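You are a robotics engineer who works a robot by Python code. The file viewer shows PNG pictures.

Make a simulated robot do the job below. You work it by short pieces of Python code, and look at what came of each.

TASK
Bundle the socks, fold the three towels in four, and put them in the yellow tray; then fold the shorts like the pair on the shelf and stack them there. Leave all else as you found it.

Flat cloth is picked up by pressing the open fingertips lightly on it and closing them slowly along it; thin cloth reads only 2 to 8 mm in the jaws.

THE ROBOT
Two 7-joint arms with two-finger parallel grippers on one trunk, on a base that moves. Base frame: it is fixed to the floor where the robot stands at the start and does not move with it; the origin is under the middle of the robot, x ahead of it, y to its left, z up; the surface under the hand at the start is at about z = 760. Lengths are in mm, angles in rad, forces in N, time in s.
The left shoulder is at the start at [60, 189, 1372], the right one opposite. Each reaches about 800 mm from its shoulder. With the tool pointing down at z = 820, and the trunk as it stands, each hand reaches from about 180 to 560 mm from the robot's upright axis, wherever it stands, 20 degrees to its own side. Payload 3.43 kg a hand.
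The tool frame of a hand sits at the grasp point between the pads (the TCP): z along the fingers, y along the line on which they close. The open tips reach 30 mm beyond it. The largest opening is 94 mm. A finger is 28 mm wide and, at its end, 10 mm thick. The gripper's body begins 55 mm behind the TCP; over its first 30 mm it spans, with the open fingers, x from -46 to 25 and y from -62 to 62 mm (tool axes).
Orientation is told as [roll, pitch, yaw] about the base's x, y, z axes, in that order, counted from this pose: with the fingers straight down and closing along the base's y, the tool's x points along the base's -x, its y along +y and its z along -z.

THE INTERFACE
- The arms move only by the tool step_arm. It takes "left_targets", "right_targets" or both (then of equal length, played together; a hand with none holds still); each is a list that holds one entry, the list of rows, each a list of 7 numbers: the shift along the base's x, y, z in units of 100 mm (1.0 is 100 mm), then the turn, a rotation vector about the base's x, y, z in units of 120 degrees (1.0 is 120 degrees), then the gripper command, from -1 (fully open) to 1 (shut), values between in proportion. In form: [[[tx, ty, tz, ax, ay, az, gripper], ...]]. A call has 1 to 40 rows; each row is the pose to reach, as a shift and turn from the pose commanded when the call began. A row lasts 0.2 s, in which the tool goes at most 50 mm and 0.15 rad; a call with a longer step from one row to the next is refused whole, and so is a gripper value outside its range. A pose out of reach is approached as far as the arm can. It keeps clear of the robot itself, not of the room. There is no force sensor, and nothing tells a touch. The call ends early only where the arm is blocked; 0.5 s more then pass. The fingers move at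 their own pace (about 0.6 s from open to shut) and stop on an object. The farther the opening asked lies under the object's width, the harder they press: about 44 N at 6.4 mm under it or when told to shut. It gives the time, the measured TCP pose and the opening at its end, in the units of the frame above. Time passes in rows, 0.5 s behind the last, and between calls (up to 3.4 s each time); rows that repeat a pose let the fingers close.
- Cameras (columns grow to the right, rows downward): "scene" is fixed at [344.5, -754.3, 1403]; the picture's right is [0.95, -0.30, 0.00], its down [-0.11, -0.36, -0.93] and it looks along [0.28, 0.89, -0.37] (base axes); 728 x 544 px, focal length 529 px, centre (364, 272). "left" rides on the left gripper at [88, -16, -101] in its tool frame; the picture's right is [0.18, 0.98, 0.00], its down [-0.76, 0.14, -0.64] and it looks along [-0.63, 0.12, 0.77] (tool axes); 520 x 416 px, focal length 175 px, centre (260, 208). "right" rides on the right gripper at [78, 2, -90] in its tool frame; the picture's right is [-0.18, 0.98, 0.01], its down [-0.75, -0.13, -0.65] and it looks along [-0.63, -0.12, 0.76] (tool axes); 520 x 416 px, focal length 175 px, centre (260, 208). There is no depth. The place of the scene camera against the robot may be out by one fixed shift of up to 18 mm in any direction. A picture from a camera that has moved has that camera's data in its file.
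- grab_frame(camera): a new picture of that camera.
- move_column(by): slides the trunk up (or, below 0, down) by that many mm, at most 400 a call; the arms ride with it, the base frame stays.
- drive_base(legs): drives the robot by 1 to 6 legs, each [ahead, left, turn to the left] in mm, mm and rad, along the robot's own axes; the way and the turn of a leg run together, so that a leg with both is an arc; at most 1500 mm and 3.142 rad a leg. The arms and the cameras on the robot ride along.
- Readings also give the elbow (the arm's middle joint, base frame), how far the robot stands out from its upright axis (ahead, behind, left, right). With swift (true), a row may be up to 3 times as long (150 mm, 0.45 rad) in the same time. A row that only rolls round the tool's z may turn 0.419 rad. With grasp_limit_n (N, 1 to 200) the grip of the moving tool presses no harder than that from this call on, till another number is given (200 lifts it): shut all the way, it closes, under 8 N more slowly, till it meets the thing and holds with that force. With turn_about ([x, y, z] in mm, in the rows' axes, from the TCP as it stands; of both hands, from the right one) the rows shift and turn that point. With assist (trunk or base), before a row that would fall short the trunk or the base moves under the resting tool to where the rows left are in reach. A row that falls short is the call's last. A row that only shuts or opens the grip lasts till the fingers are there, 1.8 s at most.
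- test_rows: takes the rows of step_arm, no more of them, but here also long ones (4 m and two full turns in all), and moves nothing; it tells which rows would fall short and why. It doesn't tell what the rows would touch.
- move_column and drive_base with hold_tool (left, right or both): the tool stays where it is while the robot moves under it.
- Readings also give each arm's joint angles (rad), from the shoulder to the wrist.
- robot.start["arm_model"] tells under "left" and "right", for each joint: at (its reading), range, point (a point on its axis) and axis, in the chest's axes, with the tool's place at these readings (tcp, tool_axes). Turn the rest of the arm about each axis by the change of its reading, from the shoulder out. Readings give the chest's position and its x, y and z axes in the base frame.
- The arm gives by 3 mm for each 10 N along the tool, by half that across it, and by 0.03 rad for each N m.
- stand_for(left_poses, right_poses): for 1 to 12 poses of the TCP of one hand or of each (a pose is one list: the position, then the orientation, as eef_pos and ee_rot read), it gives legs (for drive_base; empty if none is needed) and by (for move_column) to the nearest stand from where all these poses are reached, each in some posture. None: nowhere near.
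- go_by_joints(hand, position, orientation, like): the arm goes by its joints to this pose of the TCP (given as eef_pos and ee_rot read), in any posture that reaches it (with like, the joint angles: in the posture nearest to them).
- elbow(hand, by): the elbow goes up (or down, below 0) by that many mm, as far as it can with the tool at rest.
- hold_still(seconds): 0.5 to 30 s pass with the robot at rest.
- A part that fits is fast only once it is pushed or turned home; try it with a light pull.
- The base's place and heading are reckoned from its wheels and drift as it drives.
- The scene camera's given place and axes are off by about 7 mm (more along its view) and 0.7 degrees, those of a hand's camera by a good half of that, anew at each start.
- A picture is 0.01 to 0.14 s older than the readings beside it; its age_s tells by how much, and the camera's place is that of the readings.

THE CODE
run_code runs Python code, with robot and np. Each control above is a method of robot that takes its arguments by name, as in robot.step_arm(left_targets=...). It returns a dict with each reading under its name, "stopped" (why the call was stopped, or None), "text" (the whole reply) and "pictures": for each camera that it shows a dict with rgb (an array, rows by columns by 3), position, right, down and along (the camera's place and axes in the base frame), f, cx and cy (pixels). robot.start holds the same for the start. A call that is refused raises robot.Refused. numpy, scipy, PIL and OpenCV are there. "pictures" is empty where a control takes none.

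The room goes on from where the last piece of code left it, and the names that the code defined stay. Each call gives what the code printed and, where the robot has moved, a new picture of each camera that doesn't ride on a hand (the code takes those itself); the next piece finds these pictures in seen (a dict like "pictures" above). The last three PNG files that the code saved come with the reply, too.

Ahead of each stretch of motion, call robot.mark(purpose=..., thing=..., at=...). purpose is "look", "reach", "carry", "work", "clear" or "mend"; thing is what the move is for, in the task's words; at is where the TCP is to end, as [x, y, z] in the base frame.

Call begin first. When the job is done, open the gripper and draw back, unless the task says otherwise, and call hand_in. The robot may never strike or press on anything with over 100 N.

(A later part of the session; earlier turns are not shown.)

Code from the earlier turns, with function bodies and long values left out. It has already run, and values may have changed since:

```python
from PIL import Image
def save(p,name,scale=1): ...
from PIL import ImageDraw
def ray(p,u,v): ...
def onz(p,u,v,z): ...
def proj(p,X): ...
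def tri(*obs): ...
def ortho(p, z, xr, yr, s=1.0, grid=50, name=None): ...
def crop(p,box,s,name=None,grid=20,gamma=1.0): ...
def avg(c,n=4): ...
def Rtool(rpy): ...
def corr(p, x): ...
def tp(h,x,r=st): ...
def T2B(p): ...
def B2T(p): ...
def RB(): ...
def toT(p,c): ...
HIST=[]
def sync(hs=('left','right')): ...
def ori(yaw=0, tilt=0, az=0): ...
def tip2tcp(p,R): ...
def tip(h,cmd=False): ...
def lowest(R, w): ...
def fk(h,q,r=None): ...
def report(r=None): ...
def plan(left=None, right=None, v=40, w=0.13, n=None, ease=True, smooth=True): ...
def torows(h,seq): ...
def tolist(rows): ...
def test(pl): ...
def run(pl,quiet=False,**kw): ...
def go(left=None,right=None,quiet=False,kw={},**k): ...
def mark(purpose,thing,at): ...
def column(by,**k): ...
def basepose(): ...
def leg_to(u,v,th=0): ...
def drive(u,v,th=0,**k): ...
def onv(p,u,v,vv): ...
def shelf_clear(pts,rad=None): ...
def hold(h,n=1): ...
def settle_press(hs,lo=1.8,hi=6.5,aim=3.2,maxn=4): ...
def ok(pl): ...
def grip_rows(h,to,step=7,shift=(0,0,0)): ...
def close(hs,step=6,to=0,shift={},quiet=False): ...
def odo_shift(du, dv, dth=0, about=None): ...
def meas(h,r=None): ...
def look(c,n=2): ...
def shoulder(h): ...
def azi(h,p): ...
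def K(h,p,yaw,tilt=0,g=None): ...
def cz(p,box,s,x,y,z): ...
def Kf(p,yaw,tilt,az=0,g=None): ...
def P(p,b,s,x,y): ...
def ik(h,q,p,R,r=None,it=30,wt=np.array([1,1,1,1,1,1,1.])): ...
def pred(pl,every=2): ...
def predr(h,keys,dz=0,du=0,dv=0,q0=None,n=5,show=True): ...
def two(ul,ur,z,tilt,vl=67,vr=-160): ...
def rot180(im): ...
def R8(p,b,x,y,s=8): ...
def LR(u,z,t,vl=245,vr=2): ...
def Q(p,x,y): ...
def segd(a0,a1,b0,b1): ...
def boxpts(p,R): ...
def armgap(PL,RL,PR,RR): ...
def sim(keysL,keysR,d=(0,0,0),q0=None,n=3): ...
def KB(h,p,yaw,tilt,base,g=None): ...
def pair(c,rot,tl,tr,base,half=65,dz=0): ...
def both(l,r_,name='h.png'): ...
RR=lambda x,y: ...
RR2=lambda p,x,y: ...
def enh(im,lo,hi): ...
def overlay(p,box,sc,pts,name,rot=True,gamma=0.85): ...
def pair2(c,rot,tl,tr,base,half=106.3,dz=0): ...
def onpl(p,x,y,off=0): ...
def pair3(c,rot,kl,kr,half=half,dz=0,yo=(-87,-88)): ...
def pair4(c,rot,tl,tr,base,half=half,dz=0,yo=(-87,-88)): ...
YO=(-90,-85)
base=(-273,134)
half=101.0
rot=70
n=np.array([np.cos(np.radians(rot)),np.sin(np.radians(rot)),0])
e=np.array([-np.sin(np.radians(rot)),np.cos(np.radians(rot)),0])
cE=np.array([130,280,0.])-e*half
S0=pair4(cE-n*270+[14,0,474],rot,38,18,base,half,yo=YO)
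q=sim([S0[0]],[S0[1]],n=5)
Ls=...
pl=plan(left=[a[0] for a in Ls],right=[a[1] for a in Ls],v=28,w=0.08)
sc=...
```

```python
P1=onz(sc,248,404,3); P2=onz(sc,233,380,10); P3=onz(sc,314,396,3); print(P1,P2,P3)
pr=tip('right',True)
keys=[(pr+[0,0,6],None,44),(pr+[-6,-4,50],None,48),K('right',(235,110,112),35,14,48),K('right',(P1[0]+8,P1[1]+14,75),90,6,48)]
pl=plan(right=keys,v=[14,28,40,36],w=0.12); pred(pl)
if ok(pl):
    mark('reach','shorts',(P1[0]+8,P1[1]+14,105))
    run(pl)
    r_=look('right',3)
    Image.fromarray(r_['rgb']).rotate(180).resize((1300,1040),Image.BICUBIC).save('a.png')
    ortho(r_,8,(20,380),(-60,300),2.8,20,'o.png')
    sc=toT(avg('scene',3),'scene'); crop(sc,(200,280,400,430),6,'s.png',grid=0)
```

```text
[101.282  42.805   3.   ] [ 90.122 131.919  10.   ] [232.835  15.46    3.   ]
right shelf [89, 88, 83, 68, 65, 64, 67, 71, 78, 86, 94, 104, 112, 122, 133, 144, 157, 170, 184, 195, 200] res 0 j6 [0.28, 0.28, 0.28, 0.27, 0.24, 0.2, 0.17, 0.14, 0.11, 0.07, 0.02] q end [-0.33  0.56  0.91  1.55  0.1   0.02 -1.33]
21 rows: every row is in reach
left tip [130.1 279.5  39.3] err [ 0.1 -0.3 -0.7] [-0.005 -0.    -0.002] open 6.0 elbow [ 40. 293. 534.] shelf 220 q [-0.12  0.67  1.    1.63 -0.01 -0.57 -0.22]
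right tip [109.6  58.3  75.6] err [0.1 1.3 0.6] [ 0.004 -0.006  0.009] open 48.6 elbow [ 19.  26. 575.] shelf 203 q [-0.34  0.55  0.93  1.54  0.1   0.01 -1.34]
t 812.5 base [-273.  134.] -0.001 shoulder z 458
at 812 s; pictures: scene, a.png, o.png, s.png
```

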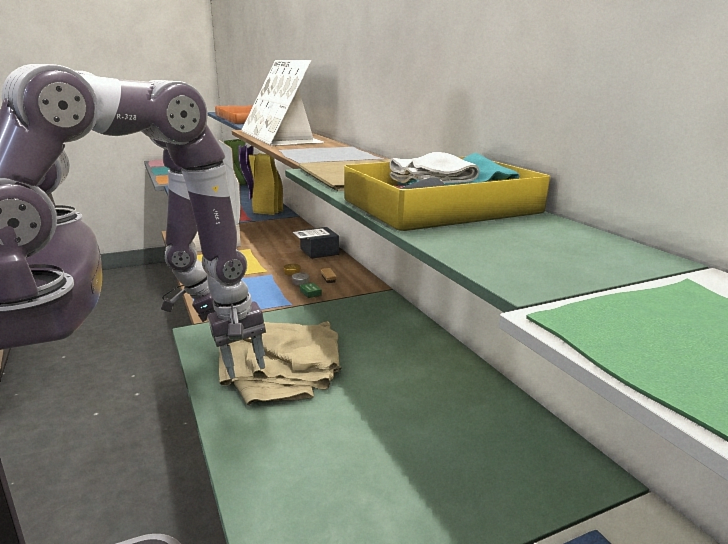

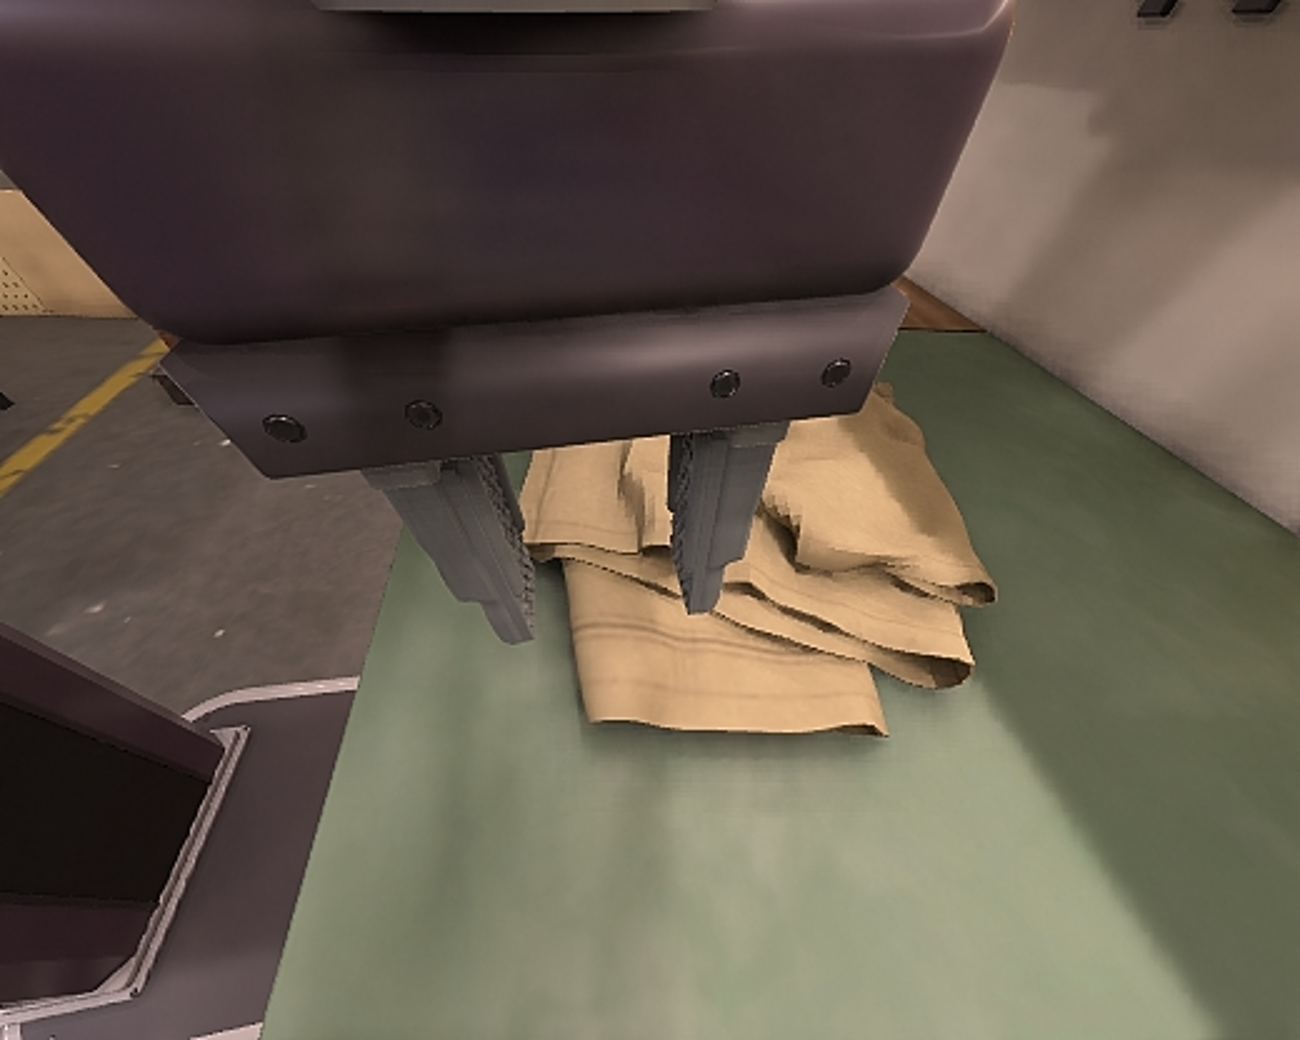

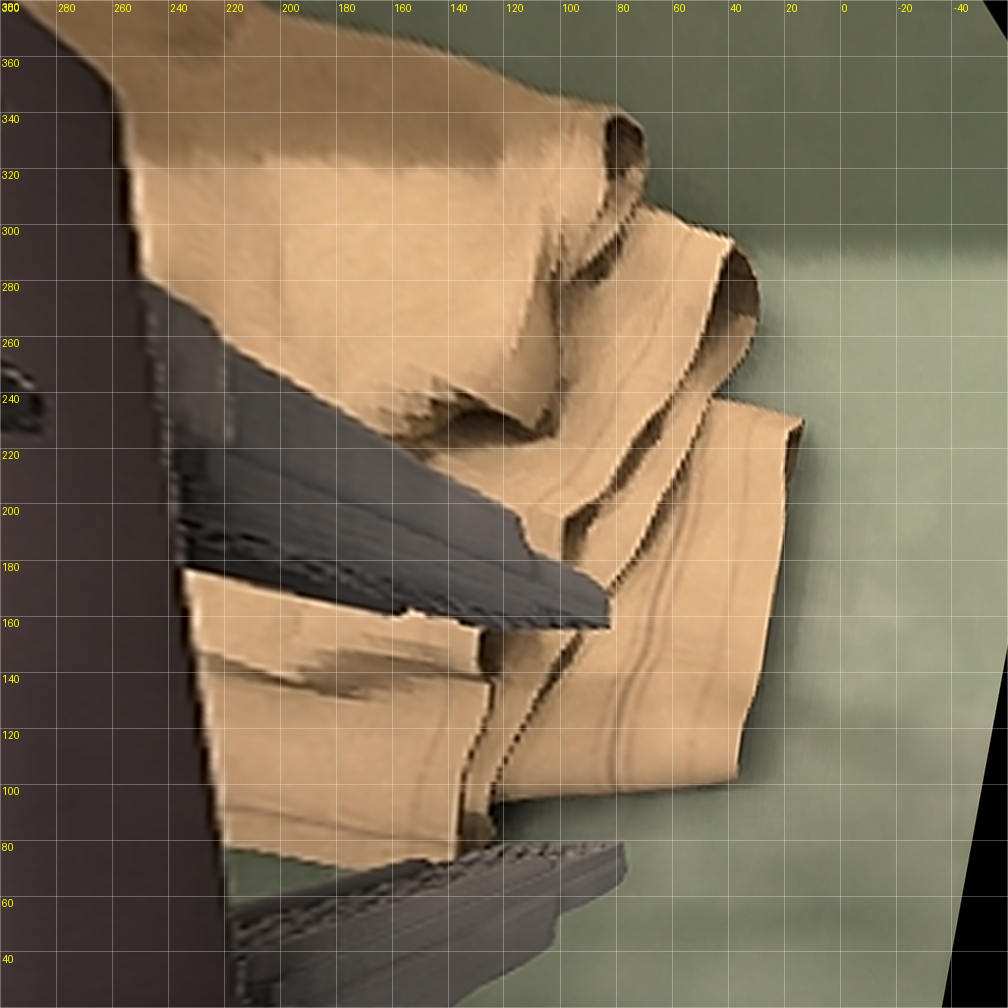

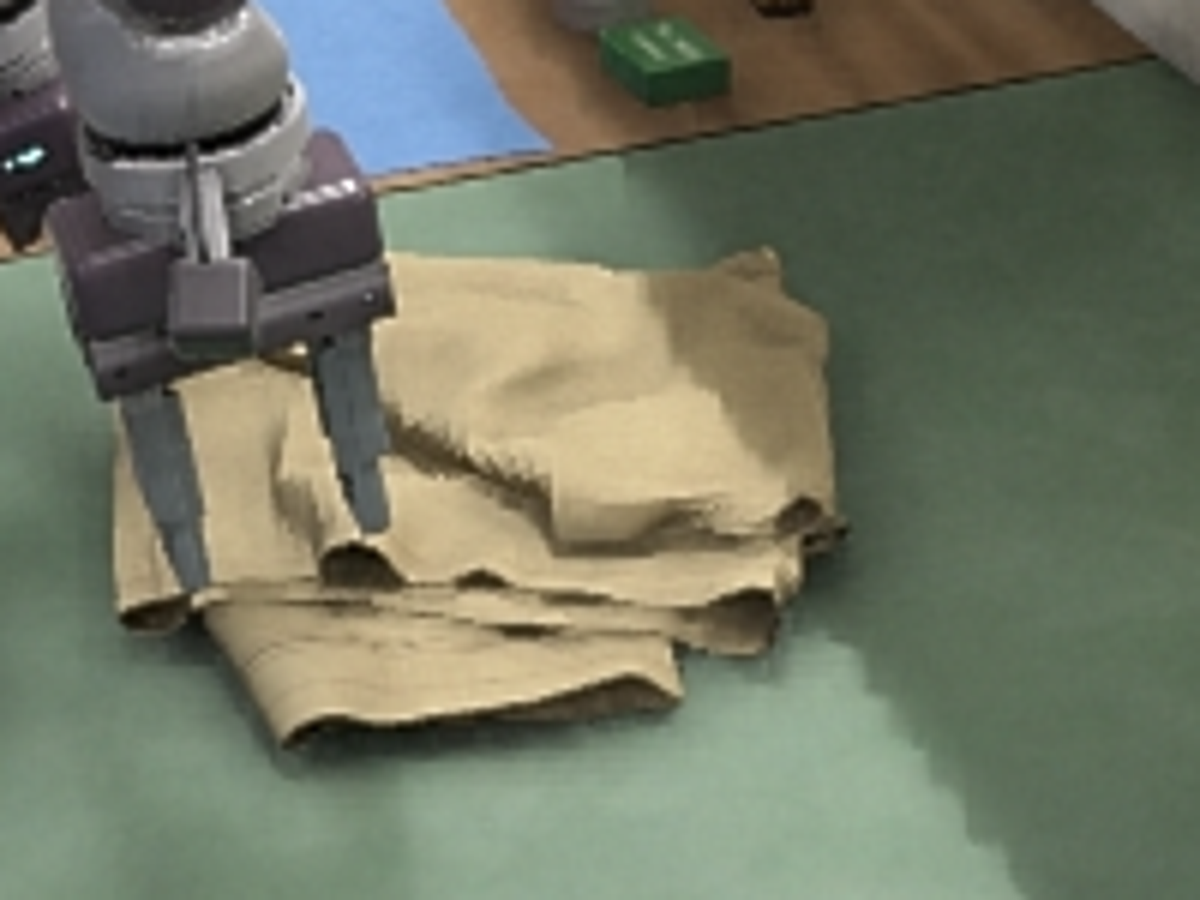

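```python
print(len(HIST))
for i,q in enumerate(HIST): print(i,q['position'].round(),end='; ')
s0=robot.start['pictures']['scene']; s0=toT(s0,'scene')
ortho(s0,3,(-20,660),(-480,480),1.5,50,'o.png')
```

```text
[239. 150. 145.]; 120 [ -0. 138. 159.]; 121 [  24. -416.  162.]; 122 [-23. 137. 131.]; 123 [   1. -419.  137.]; 124 [ 10. 138. 204.]; 125 [  29. -421.  198.]; 126 [  5.  80. 168.]; 127 [  2.  32. 187.]; 128 [  17. -380.  157.]; 129 [105. 302. 267.]; 130 [  17. -418.  115.]; 131 [105. 302. 267.]; 132 [  17. -423.  127.]; 133 [  48. -439.  231.]; 134 [105. 301. 267.]; 135 [   3. -149.  185.]; 136 [   4. -173.  142.]; 137 [ 82. -54. 370.]; 138 [  48. -439.  231.]; 139 [ -69. -871.  642.]; 140 [230. 106. 779.]; 141 [513.  99. 559.]; 142 [436.  98. 697.]; 143 [ -69. -871.  642.]; 144 [ 158. -443.  443.]; 145 [131.  98. 313.]; 146 [ 130. -202.  294.]; 147 [131.  98. 313.]; 148 [ 130. -202.  294.]; 149 [ -69. -871.  642.]; 150 [325.  83. 116.]; 151 [ 321. -152.  120.]; 152 [382.  84.  79.]; 153 [ 376. -142.   78.]; 154 [383.  75.  80.]; 155 [ 376. -130.   79.]; 156 [133.  66. 319.]; 157 [ 138. -162.  314.]; 158 [ -69. -871.  642.]; 159 [133.  66. 319.]; 160 [ 138. -162.  314.]; 161 [ -69. -871.  642.]; 162 [ 30.  61. 319.]; 163 [  35. -166.  315.]; 164 [ -69. -871.  642.]; 165 [ 30.  61. 319.]; 166 [  35. -166.  315.]; 167 [ -69. -871.  642.]; 168 [-62.  54. 175.]; 169 [ -58. -159.  171.]; 170 [ -69. -871.  642.]; 171 [ 88.  57. 133.]; 172 [  78. -169.  128.]; 173 [ -69. -871.  642.]; 174 [ 87. 152. 231.]; 175 [  81. -138.  224.]; 176 [ 68.  87. 177.]; 177 [ 67.  79. 134.]; 178 [ 63. -92. 213.]; 179 [ 78. 276. 255.]; 180 [ -69. -871.  642.]; 181 [ 63. -92. 213.]; 182 [  65. -222.  118.]; 183 [ -69. -871.  642.]; 184 [  73. -307.  232.]; 185 [ -69. -871.  642.]; 186 [ 63.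 -53. 182.]; 187 [ 64. -75. 141.]; 188 [121. 149. 339.]; 189 [258.  97. 708.]; 190 [258.  97. 708.]; 191 [ -69. -871.  642.]; 192 [ 205. -418.  613.]; 193 [448. 100. 569.]; 194 [ 205. -418.  613.]; 195 [362. 112. 697.]; 196 [ -69. -871.  642.]; 197 [325. 418. 696.]; 198 [ 167. -113.  616.]; 199 [ -69. -871.  642.]; 200 [125. 323. 294.]; 201 [131.  85. 286.]; 202 [ -69. -871.  642.]; 203 [236. 315. 137.]; 204 [244. 131. 135.]; 205 [236. 315. 137.]; 206 [244. 131. 135.]; 207 [285. 307.  93.]; 208 [293. 144.  90.]; 209 [128. 288. 355.]; 210 [132.  75. 349.]; 211 [ -69. -871.  642.]; 212 [ 20. 292. 365.]; 213 [  25. -129.  362.]; 214 [ -69. -871.  642.]; 215 [ 20. 292. 365.]; 216 [  25. -129.  362.]; 217 [ -69. -871.  642.]; 218 [-53. 334. 171.]; 219 [ -49. -156.  178.]; 220 [ -69. -871.  642.]; 221 [ 96. 292. 284.]; 222 [102. -55. 284.]; 223 [ -69. -871.  642.]; 224 [221. 270. 136.]; 225 [243. -20. 144.]; 226 [245. 244.  94.]; 227 [273. -20.  87.]; 228 [234. 225. 160.]; 229 [258. -24. 190.]; 230 [ -69. -871.  642.]; 231 [244. 315. 141.]; 232 [256. 107. 120.]; 233 [ -69. -871.  642.]; 234 [108. 234. 395.]; 235 [113.  -7. 393.]; 236 [ -69. -871.  642.]; 237 [-38. 231. 166.]; 238 [-32.  -2. 166.]; 239 [ -69. -871.  642.]; 240 [-38. 231. 166.]; 241 [  9. -30. 253.]; 242 [ -69. -871.  642.]; 243 [  9. -30. 253.]; 244 [ -69. -871.  642.]; 245 [-16.   6. 141.]; 246 [-10.  17. 140.]; 247 [-38. 231. 166.]; 248 [ -3. -39. 195.]; 249 [ -69. -871.  642.]; 250 [277. 244. 124.]; 251 [ 260. -101.  107.]; 252 [ -69. -871.  642.]; 253 [339. 234. 104.]; 254 [ 320. -108.   90.]; 255 [ -69. -871.  642.]; 256 [ 293. -135.  135.]; 257 [ -69. -871.  642.]; 258 [ 205. -148.  228.]; 259 [ -69. -871.  642.]; 260 [339. 234. 104.]; 261 [360. -87.  73.]; 262 [361. -87.  73.]; 263 [ 395. -105.   81.]; 264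 [ -69. -871.  642.]; 265 [ 269. -234.  157.]; 266 [ -69. -871.  642.]; 267 [350. 233.  89.]; 268 [ 269. -234.  157.]; 269 [350. 233.  89.]; 270 [ 254. -126.   82.]; 271 [ -69. -871.  642.]; 272 [ -69. -871.  642.]; 273 [ 233. -199.  174.]; 274 [ -69. -871.  642.]; 275 [ 233. -270.  173.]; 276 [351. -67.  95.]; 277 [ 233. -270.  173.]; 278 [ -69. -871.  642.]; 279 [293.  78. 148.]; 280 [ 292. -144.  140.]; 281 [ -69. -871.  642.]; 282 [293.  78. 148.]; 283 [ 292. -144.  140.]; 284 [ -69. -871.  642.]; 285 [380.  45.  76.]; 286 [ 362. -111.   74.]; 287 [381.  31.  76.]; 288 [362. -95.  75.]; 289 [122.  40. 356.]; 290 [ 129. -103.  350.]; 291 [122.  39. 703.]; 292 [ 130. -103.  701.]; 293 [ -69. -871.  642.]; 294 [ -69. -871.  642.]; 295 [122.  39. 703.]; 296 [ 130. -103.  701.]; 297 [ -69. -871.  642.]; 298 [ 66. 252. 753.]; 299 [196. 209. 728.]; 300 [ -69. -871.  642.]; 301 [ -69. -871.  642.]; 302 [ 92. -66. 236.]; 303 [ 229. -111.  215.]; 304 [ -69. -871.  642.]; 305 [  93. -264.  236.]; 306 [ 230. -310.  215.]; 307 [ -69. -871.  642.]; 308 [ 74.  49. 191.]; 309 [211.  21. 168.]; 310 [ -69. -871.  642.]; 311 [ 76.  74. 143.]; 312 [211.  48. 119.]; 313 [ -69. -871.  642.]; 314 [ 76.  73. 145.]; 315 [ 196. -107.  240.]; 316 [  98. -120.  195.]; 317 [ 76.  73. 145.]; 318 [ 104. -121.  142.]; 319 [ 76.  73. 145.]; 320 [ -69. -871.  642.]; 321 [ 142. -130.  217.]; 322 [ 76.  73. 145.]; 323 [ -69. -871.  642.]; 324 [ 253. -163.  225.]; 325 [ 76.  73. 145.]; 326 [ -69. -871.  642.]; 327 [ 253. -163.  225.]; 328 [ -69. -871.  642.]; 329 [ 299. -151.  155.]; 330 [ 76.  73. 145.]; 331 [ -69. -871.  642.]; 332 [  93. -107.  224.]; 333 [ 76.  73. 145.]; 334 [ -69. -871.  642.]; 335 [125. -85. 134.]; 336 [ 128. -106.  165.]; 337 [ -69. -871.  642.]; 338 [ 311. -262.  148.]; 339 [ 76.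  73. 145.]; 340 [ -69. -871.  642.]; 341 [ 202. -228.  190.]; 342 [ 76.  73. 146.]; 343 [ -69. -871.  642.]; 344 [ 344. -344.  146.]; 345 [ 76.  73. 146.]; 346 [ -69. -871.  642.]; 347 [  63. -111.  220.]; 348 [ 345. -345.  145.]; 349 [ -69. -871.  642.]; 350 [  67. -102.  130.]; 351 [ 69. -90. 130.]; 352 [ -69. -871.  642.]; 353 [ 17. -83. 135.]; 354 [ 337. -337.  143.]; 355 [ -69. -871.  642.]; 356 [ 225. -116.  174.]; 357 [ 13. -74. 130.]; 358 [ -69. -871.  642.]; 359 [ 225. -116.  174.]; 360 [ -69. -871.  642.]; 361 [ 226. -105.   98.]; 362 [ 226. -102.   97.]; 363 [ -69. -871.  642.]; 364 [ -9. -70. 195.]; 365 [204. -99. 179.]; 366 [ -69. -871.  642.]; 367 [204. -99. 179.]; 368 [ -9. -70. 195.]; 369 [ -69. -871.  642.]; 370 [193. -98. 219.]; 371 [ -9. -70. 195.]; 372 [ -69. -871.  642.]; 373 [-49. -29. 492.]; 374 [153. -92. 476.]; 375 [ -69. -871.  642.]; 376 [-49. -29. 492.]; 377 [-13. 180. 148.]; 378 [180. 137. 124.]; 379 [ -69. -871.  642.]; 380 [-12. 296. 156.]; 381 [181. 252. 130.]; 382 [ -69. -871.  642.]; 383 [-21. 303. 191.]; 384 [180. 280. 178.]; 385 [ -69. -871.  642.]; 386 [-13. 269. 172.]; 387 [156.  75. 151.]; 388 [-10. 268. 130.]; 389 [155.  82. 109.]; 390 [ -9. 279. 131.]; 391 [156.  92. 109.]; 392 [ -6. 348. 174.]; 393 [153. 184. 237.]; 394 [ -69. -871.  642.]; 395 [ -9. 358. 152.]; 396 [158. 155. 123.]; 397 [ -69. -871.  642.]; 398 [-11. 359. 152.]; 399 [172. 297. 190.]; 400 [ -69. -871.  642.]; 401 [170. 349. 110.]; 402 [170. 342. 110.]; 403 [ -69. -871.  642.]; 404 [-22. 351. 179.]; 405 [157. 331. 206.]; 406 [ -69. -871.  642.]; 407 [-24. 324. 485.]; 408 [154. 268. 467.]; 409 [ -69. -871.  642.]; 410 [ -69. -871.  642.]; 411 [-24. 324. 485.]; 412 [ -69. -871.  642.]; 413 [-26. 186. 130.]; 414 [173. 156. 131.]; 415 [ -69. -871.  642.]; 416 [178.  10.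 155.]; 417 [  90. -136.  226.]; 418 [193. 332. 104.]; 419 [  90. -135.  226.]; 420 [ -69. -871.  642.]; 421 [193. 332. 104.]; 422 [129. 109. 233.]; 423 [ -69. -871.  642.]; 424 [163. 148. 129.]; 425 [173. 156. 129.]; 426 [193. 333. 104.]; 427 [178. 150. 154.]; 428 [ -69. -871.  642.]; 429 [210. 381. 104.]; 430 [212. 197. 112.]; 431 [ -69. -871.  642.]; 432 [205.  91. 111.]; 433 [102. -98. 225.]; 434 [ -69. -871.  642.]; 435 [103. 188. 262.]; 436 [102. -98. 225.]; 437 [ -69. -871.  642.]; 438 [ 66. 167. 214.]; 439 [ 66. 167. 214.]; 440 [102. -98. 225.]; 441 [ 70. 154. 147.]; 442 [ 70. 154. 143.]; 443 [ 70. 154. 143.]; 444 [102. -98. 225.]; 445 [ -4. 225. 137.]; 446 [211. 213. 181.]; 447 [184. 245. 133.]; 448 [181. 235. 108.]; 449 [184. 230. 110.]; 450 [-56. 273. 297.]; 451 [138. 164. 306.]; 452 [-56. 273. 496.]; 453 [139. 164. 507.]; 454 [-58. 289. 500.]; 455 [129. 145. 518.]; 456 [-58. 287. 501.]; 457 [139. 151. 530.]; 458 [ -2. 301. 124.]; 459 [204. 212. 138.]; 460 [ 99. -27. 202.];
at 812 s; pictures: o.png
```

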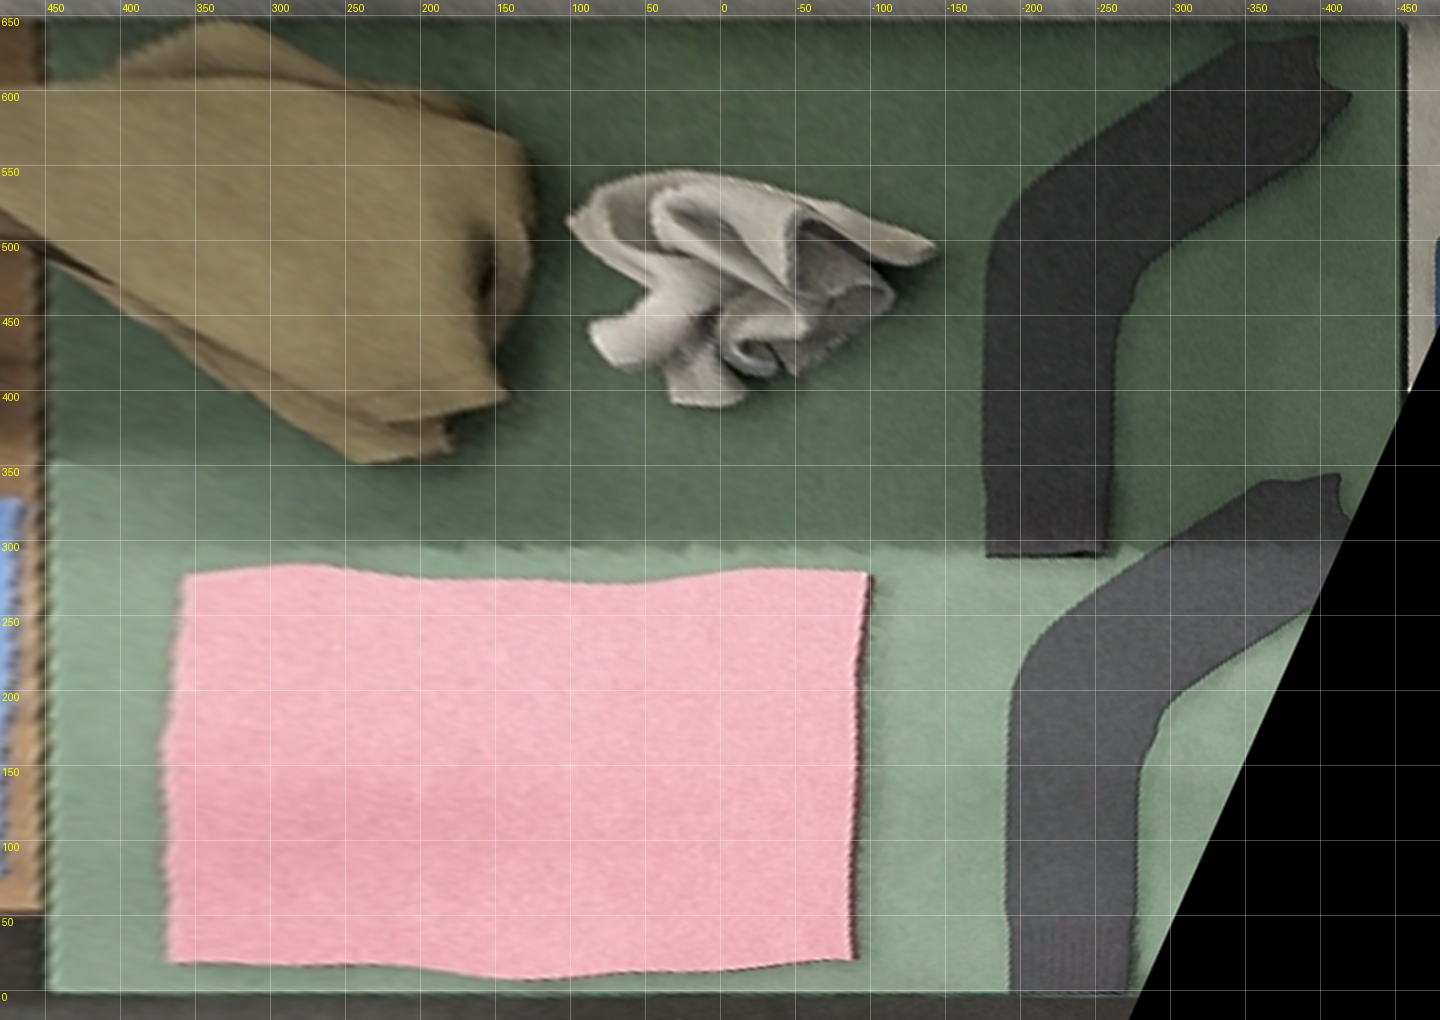

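```python
idx=[i for i,q in enumerate(HIST) if i>=278 and abs(q['position'][1]+871)<2]
print(idx,len(idx))
def montage(ids,name,box=(160,230,480,530),w=310,cols=5):
    h=int(w*(box[3]-box[1])/(box[2]-box[0])); rows=(len(ids)+cols-1)//cols
    im=Image.new('RGB',(w*cols,h*rows)); d=ImageDraw.Draw(im)
    for k,i in enumerate(ids):
        im.paste(Image.fromarray(HIST[i]['rgb']).crop(box).resize((w,h),Image.BICUBIC),(w*(k%cols),h*(k//cols))); d.text((w*(k%cols)+3,h*(k//cols)+3),str(i),fill=(255,255,0))
    im.save(name)
montage(idx[:20],'a.png'); montage(idx[20:40],'o.png'); montage(idx[40:],'s.png')
```

```text
[278, 281, 284, 293, 294, 297, 300, 301, 304, 307, 310, 313, 320, 323, 326, 328, 331, 334, 337, 340, 343, 346, 349, 352, 355, 358, 360, 363, 366, 369, 372, 375, 379, 382, 385, 394, 397, 400, 403, 406, 409, 410, 412, 415, 420, 423, 428, 431, 434, 437] 50
at 812 s; pictures: a.png, o.png, s.png
```

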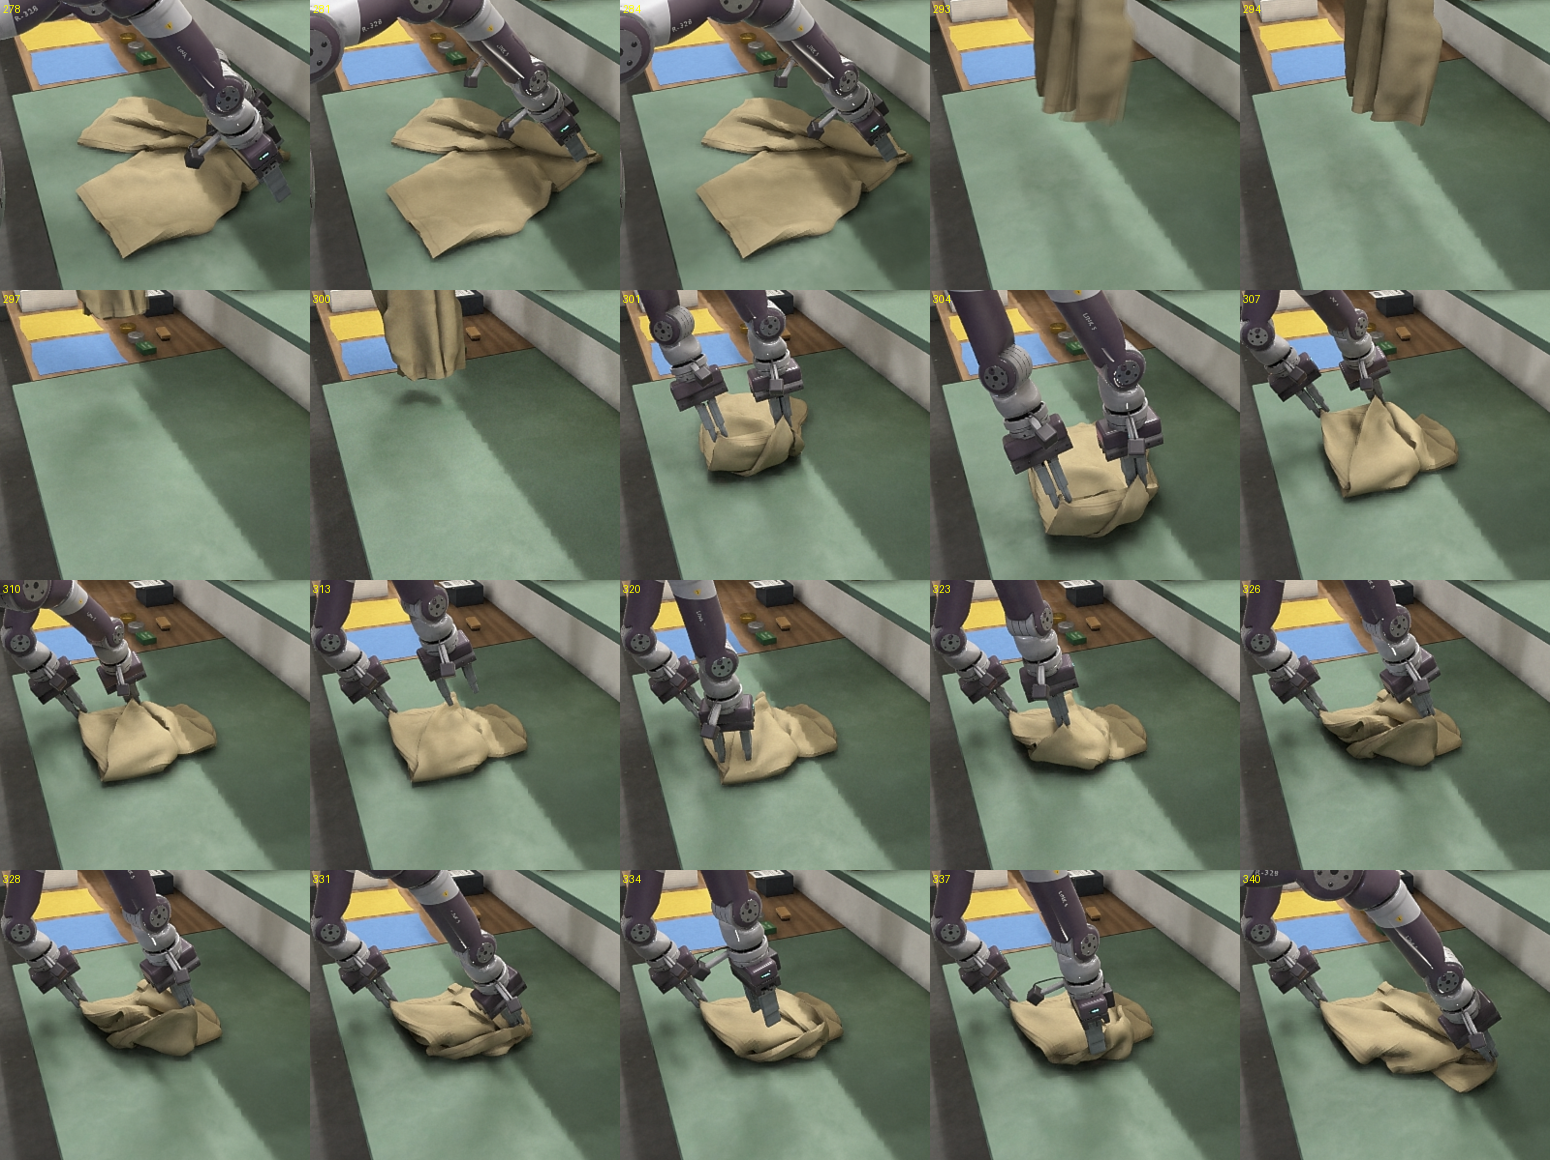

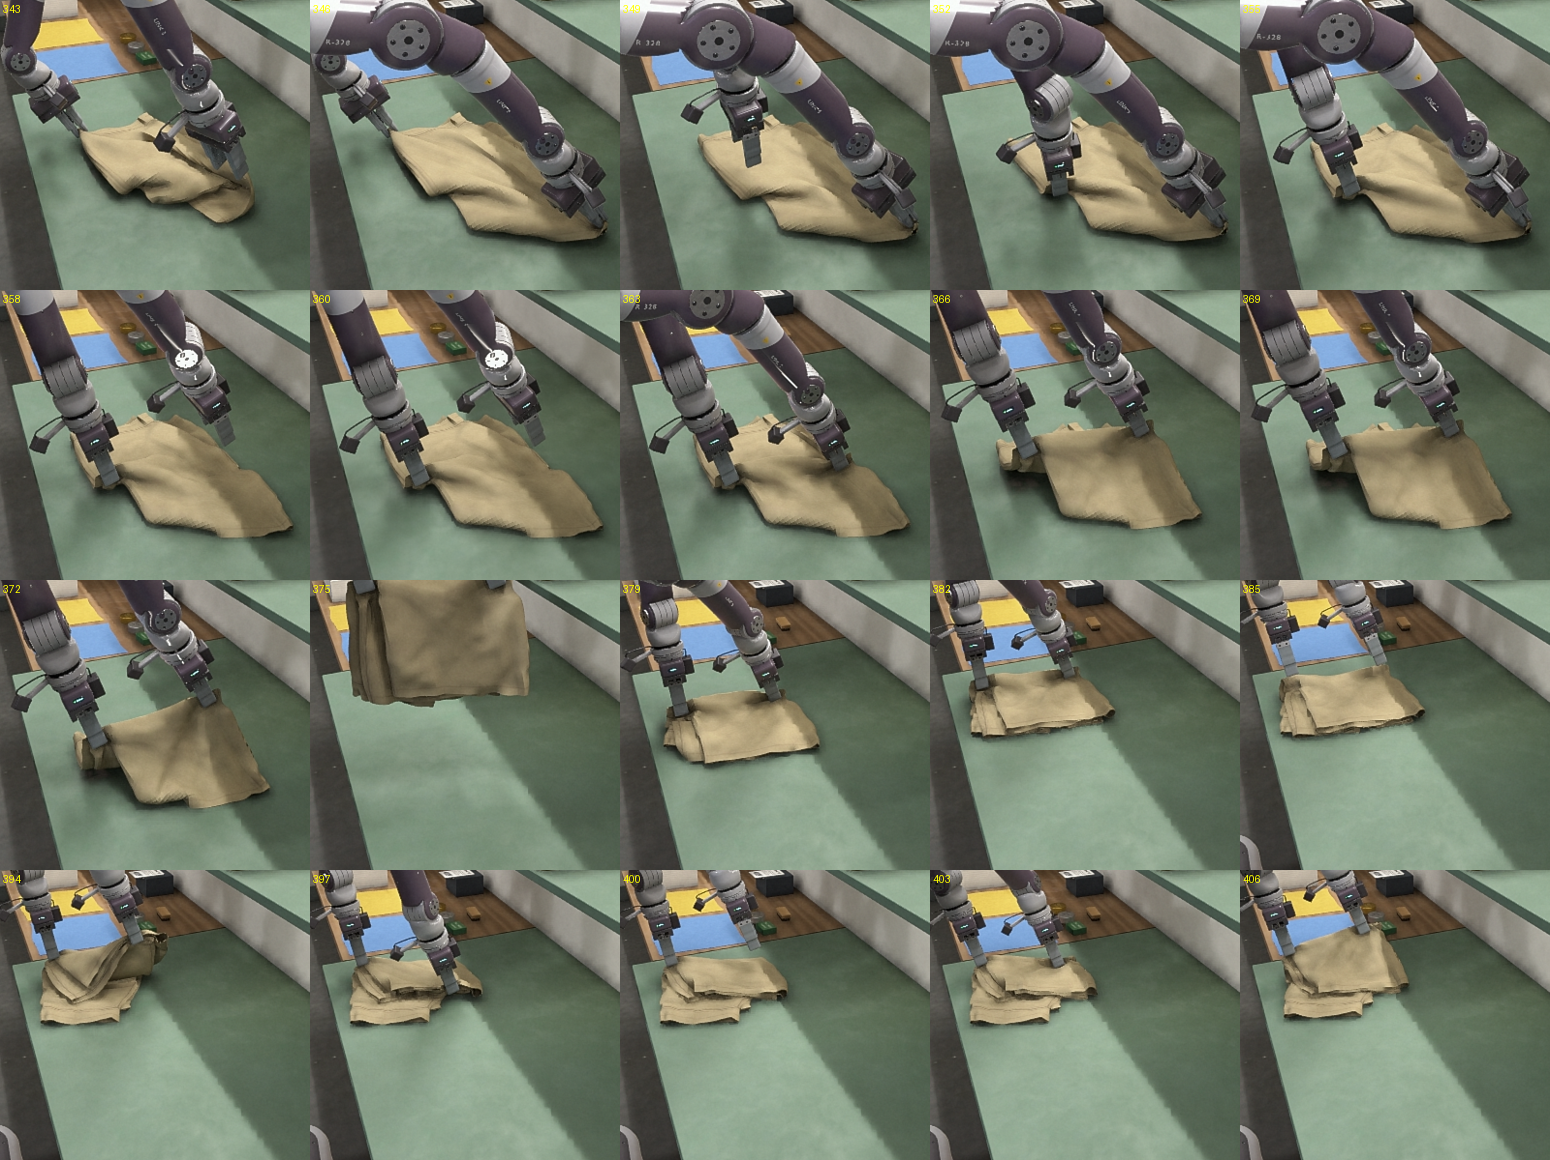

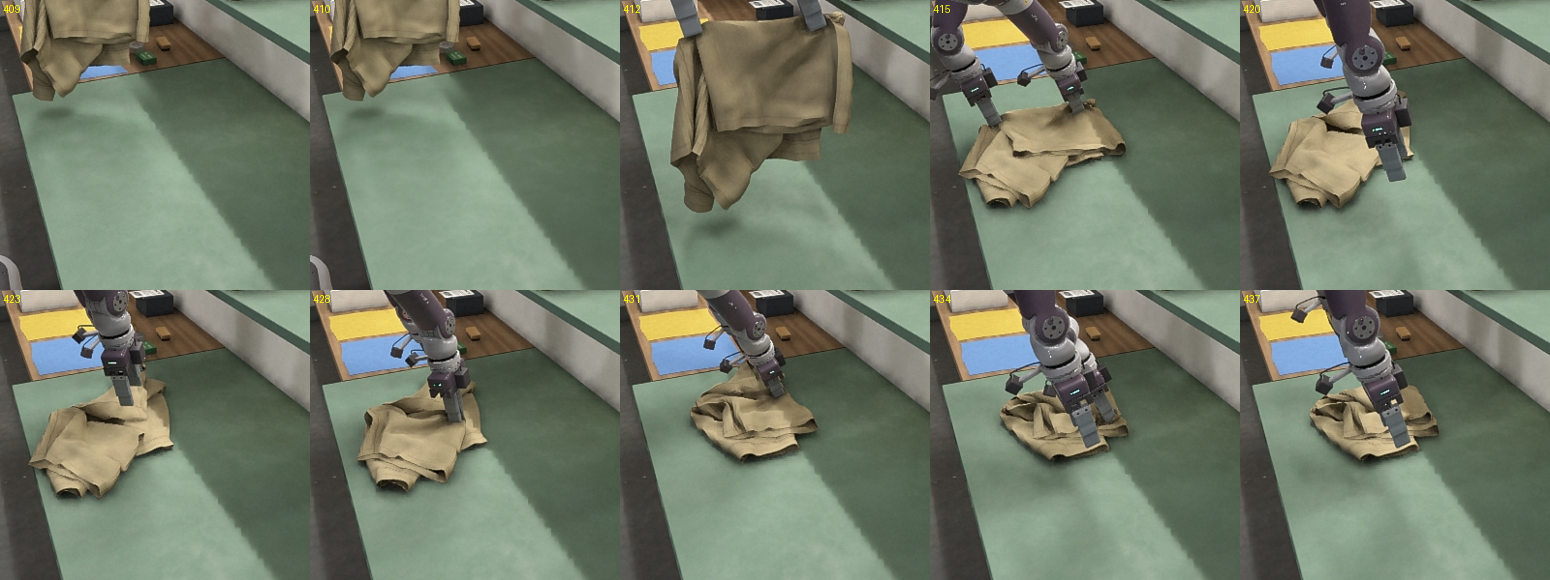

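```python
idx0=[i for i,q in enumerate(HIST) if 196<=i<278 and abs(q['position'][1]+871)<2]
montage(idx0[:25],'a.png',box=(150,150,500,544),w=310)
montage([293,294,297,300],'s.png',box=(120,0,420,380),w=390,cols=4)
print([ (i,HIST[i]['position'].round()) for i in (234,235,237,238,250,251,253,254,279,280,282,283)])
```

```text
[(234, array([108., 234., 395.])), (235, array([113.,  -7., 393.])), (237, array([-38., 231., 166.])), (238, array([-32.,  -2., 166.])), (250, array([277., 244., 124.])), (251, array([ 260., -101.,  107.])), (253, array([339., 234., 104.])), (254, array([ 320., -108.,   90.])), (279, array([293.,  78., 148.])), (280, array([ 292., -144.,  140.])), (282, array([293.,  78., 148.])), (283, array([ 292., -144.,  140.]))]
at 812 s; pictures: a.png, s.png
```

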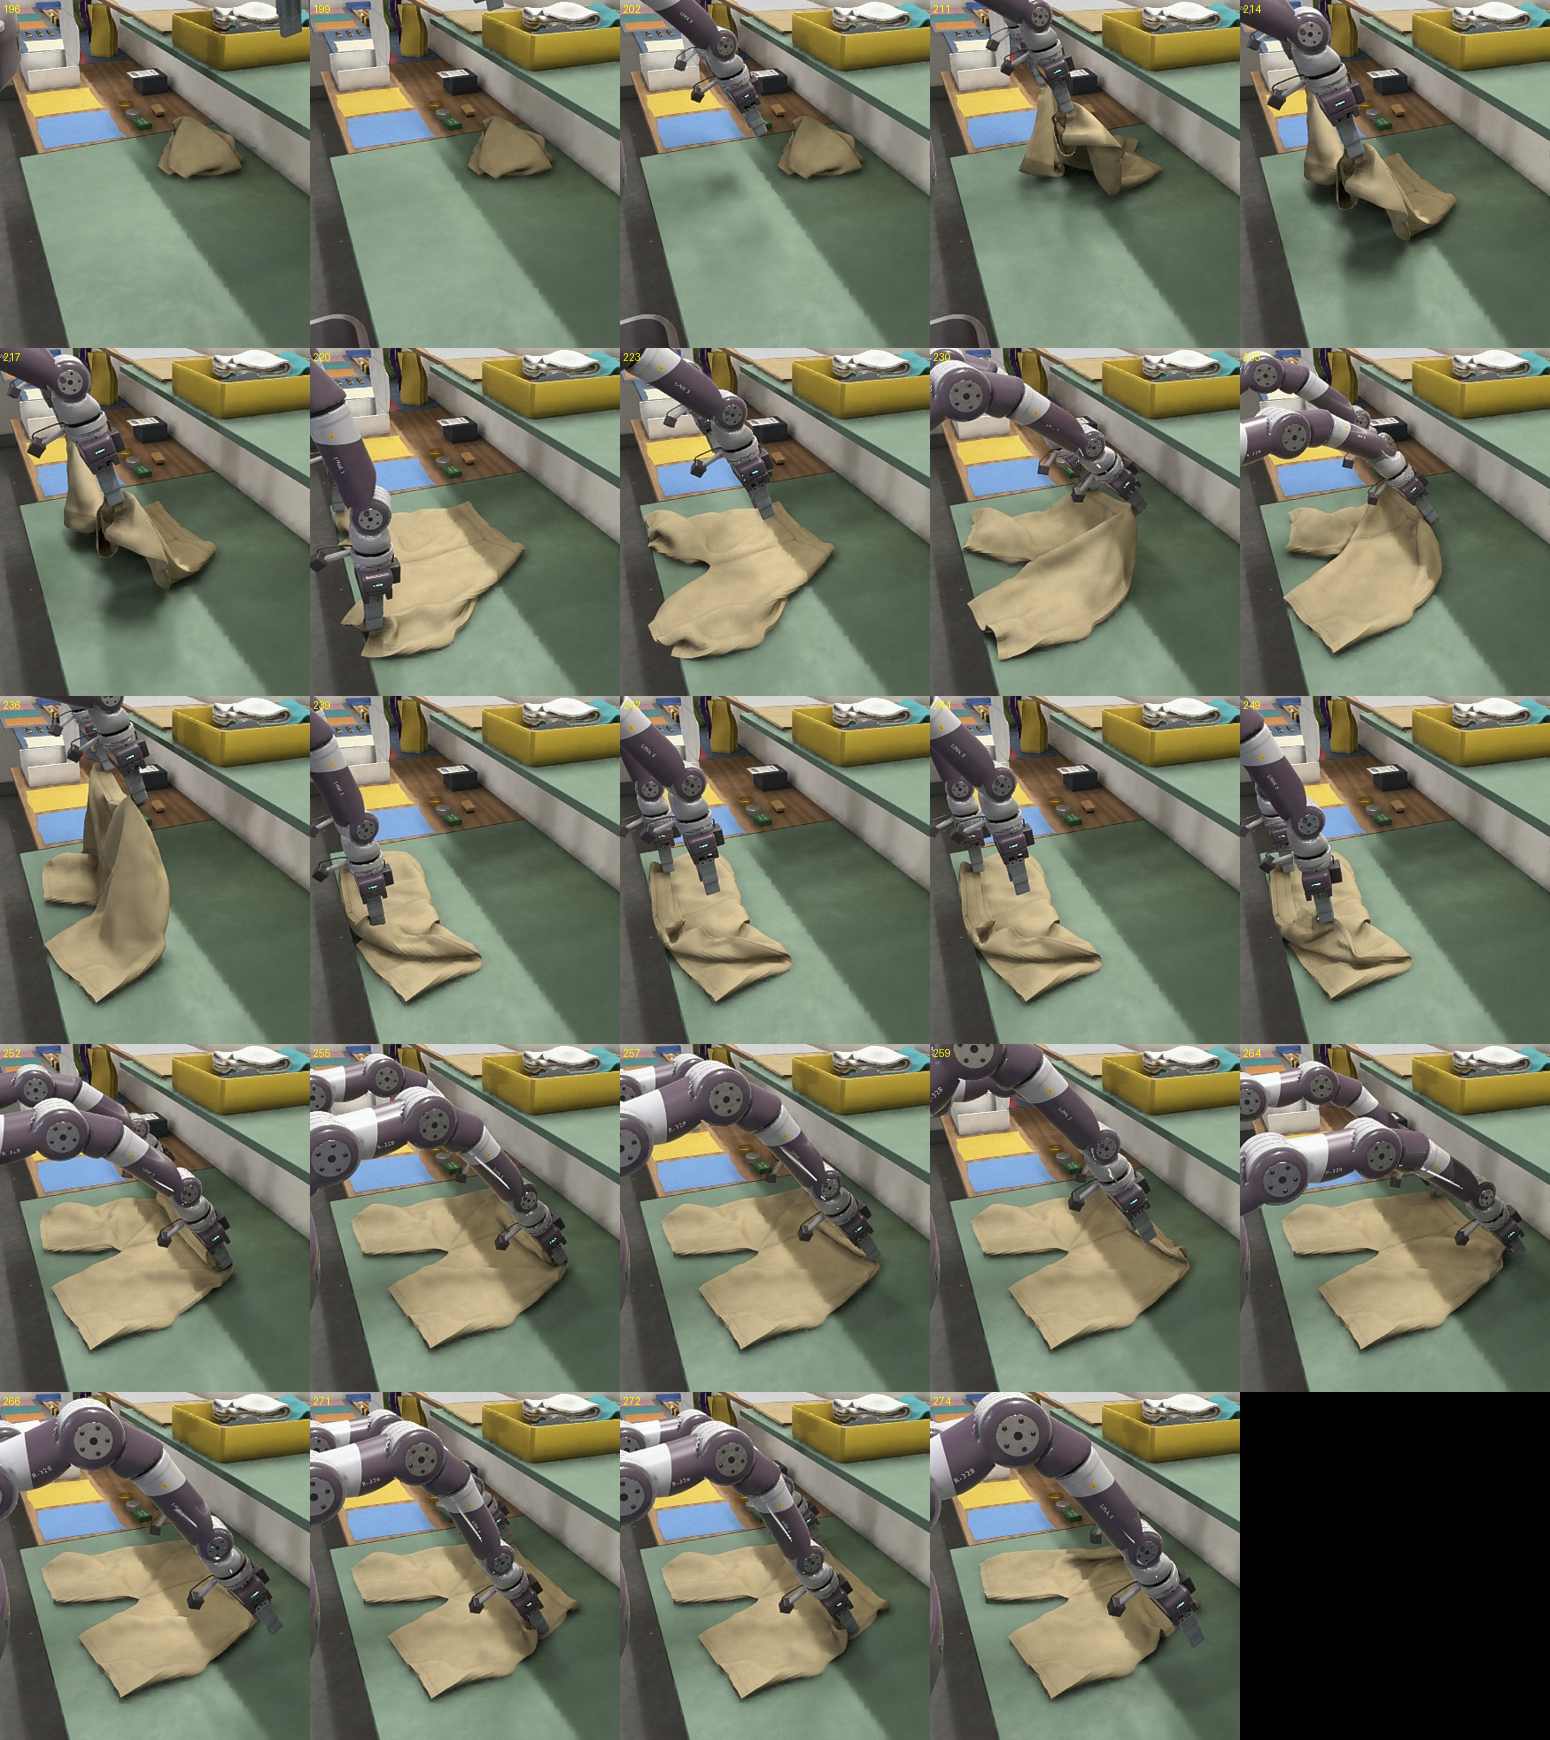

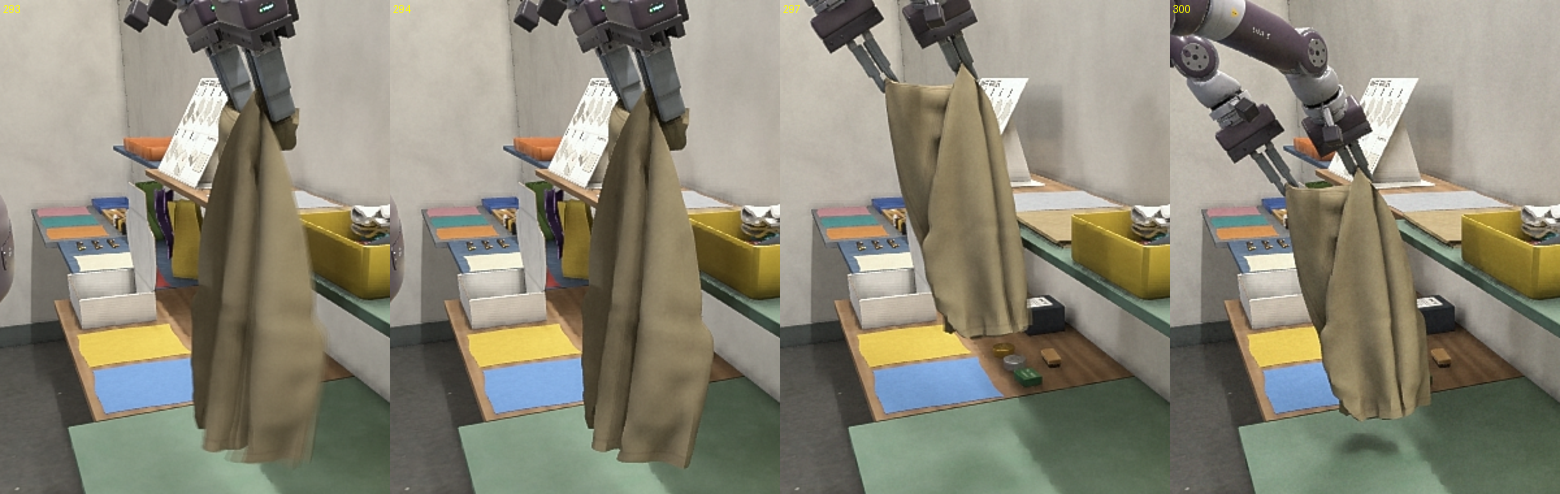

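```python
a=ortho(HIST[223],5,(-40,560),(-340,420),1.0,50); b=ortho(HIST[271],5,(-40,560),(-340,420),1.0,50)
c=ortho(HIST[221],5,(-40,560),(-340,420),1.0,50); d_=ortho(HIST[222],5,(-40,560),(-340,420),1.0,50)
im=Image.new('RGB',(1520,1200)); im.paste(a,(0,0)); im.paste(b,(760,0)); im.paste(c,(0,600)); im.paste(d_,(760,600)); im.save('o.png')
montage([375,379,382,385],'s.png',box=(160,200,420,440),w=390,cols=4)
```

```text
at 812 s; pictures: o.png, s.png
```

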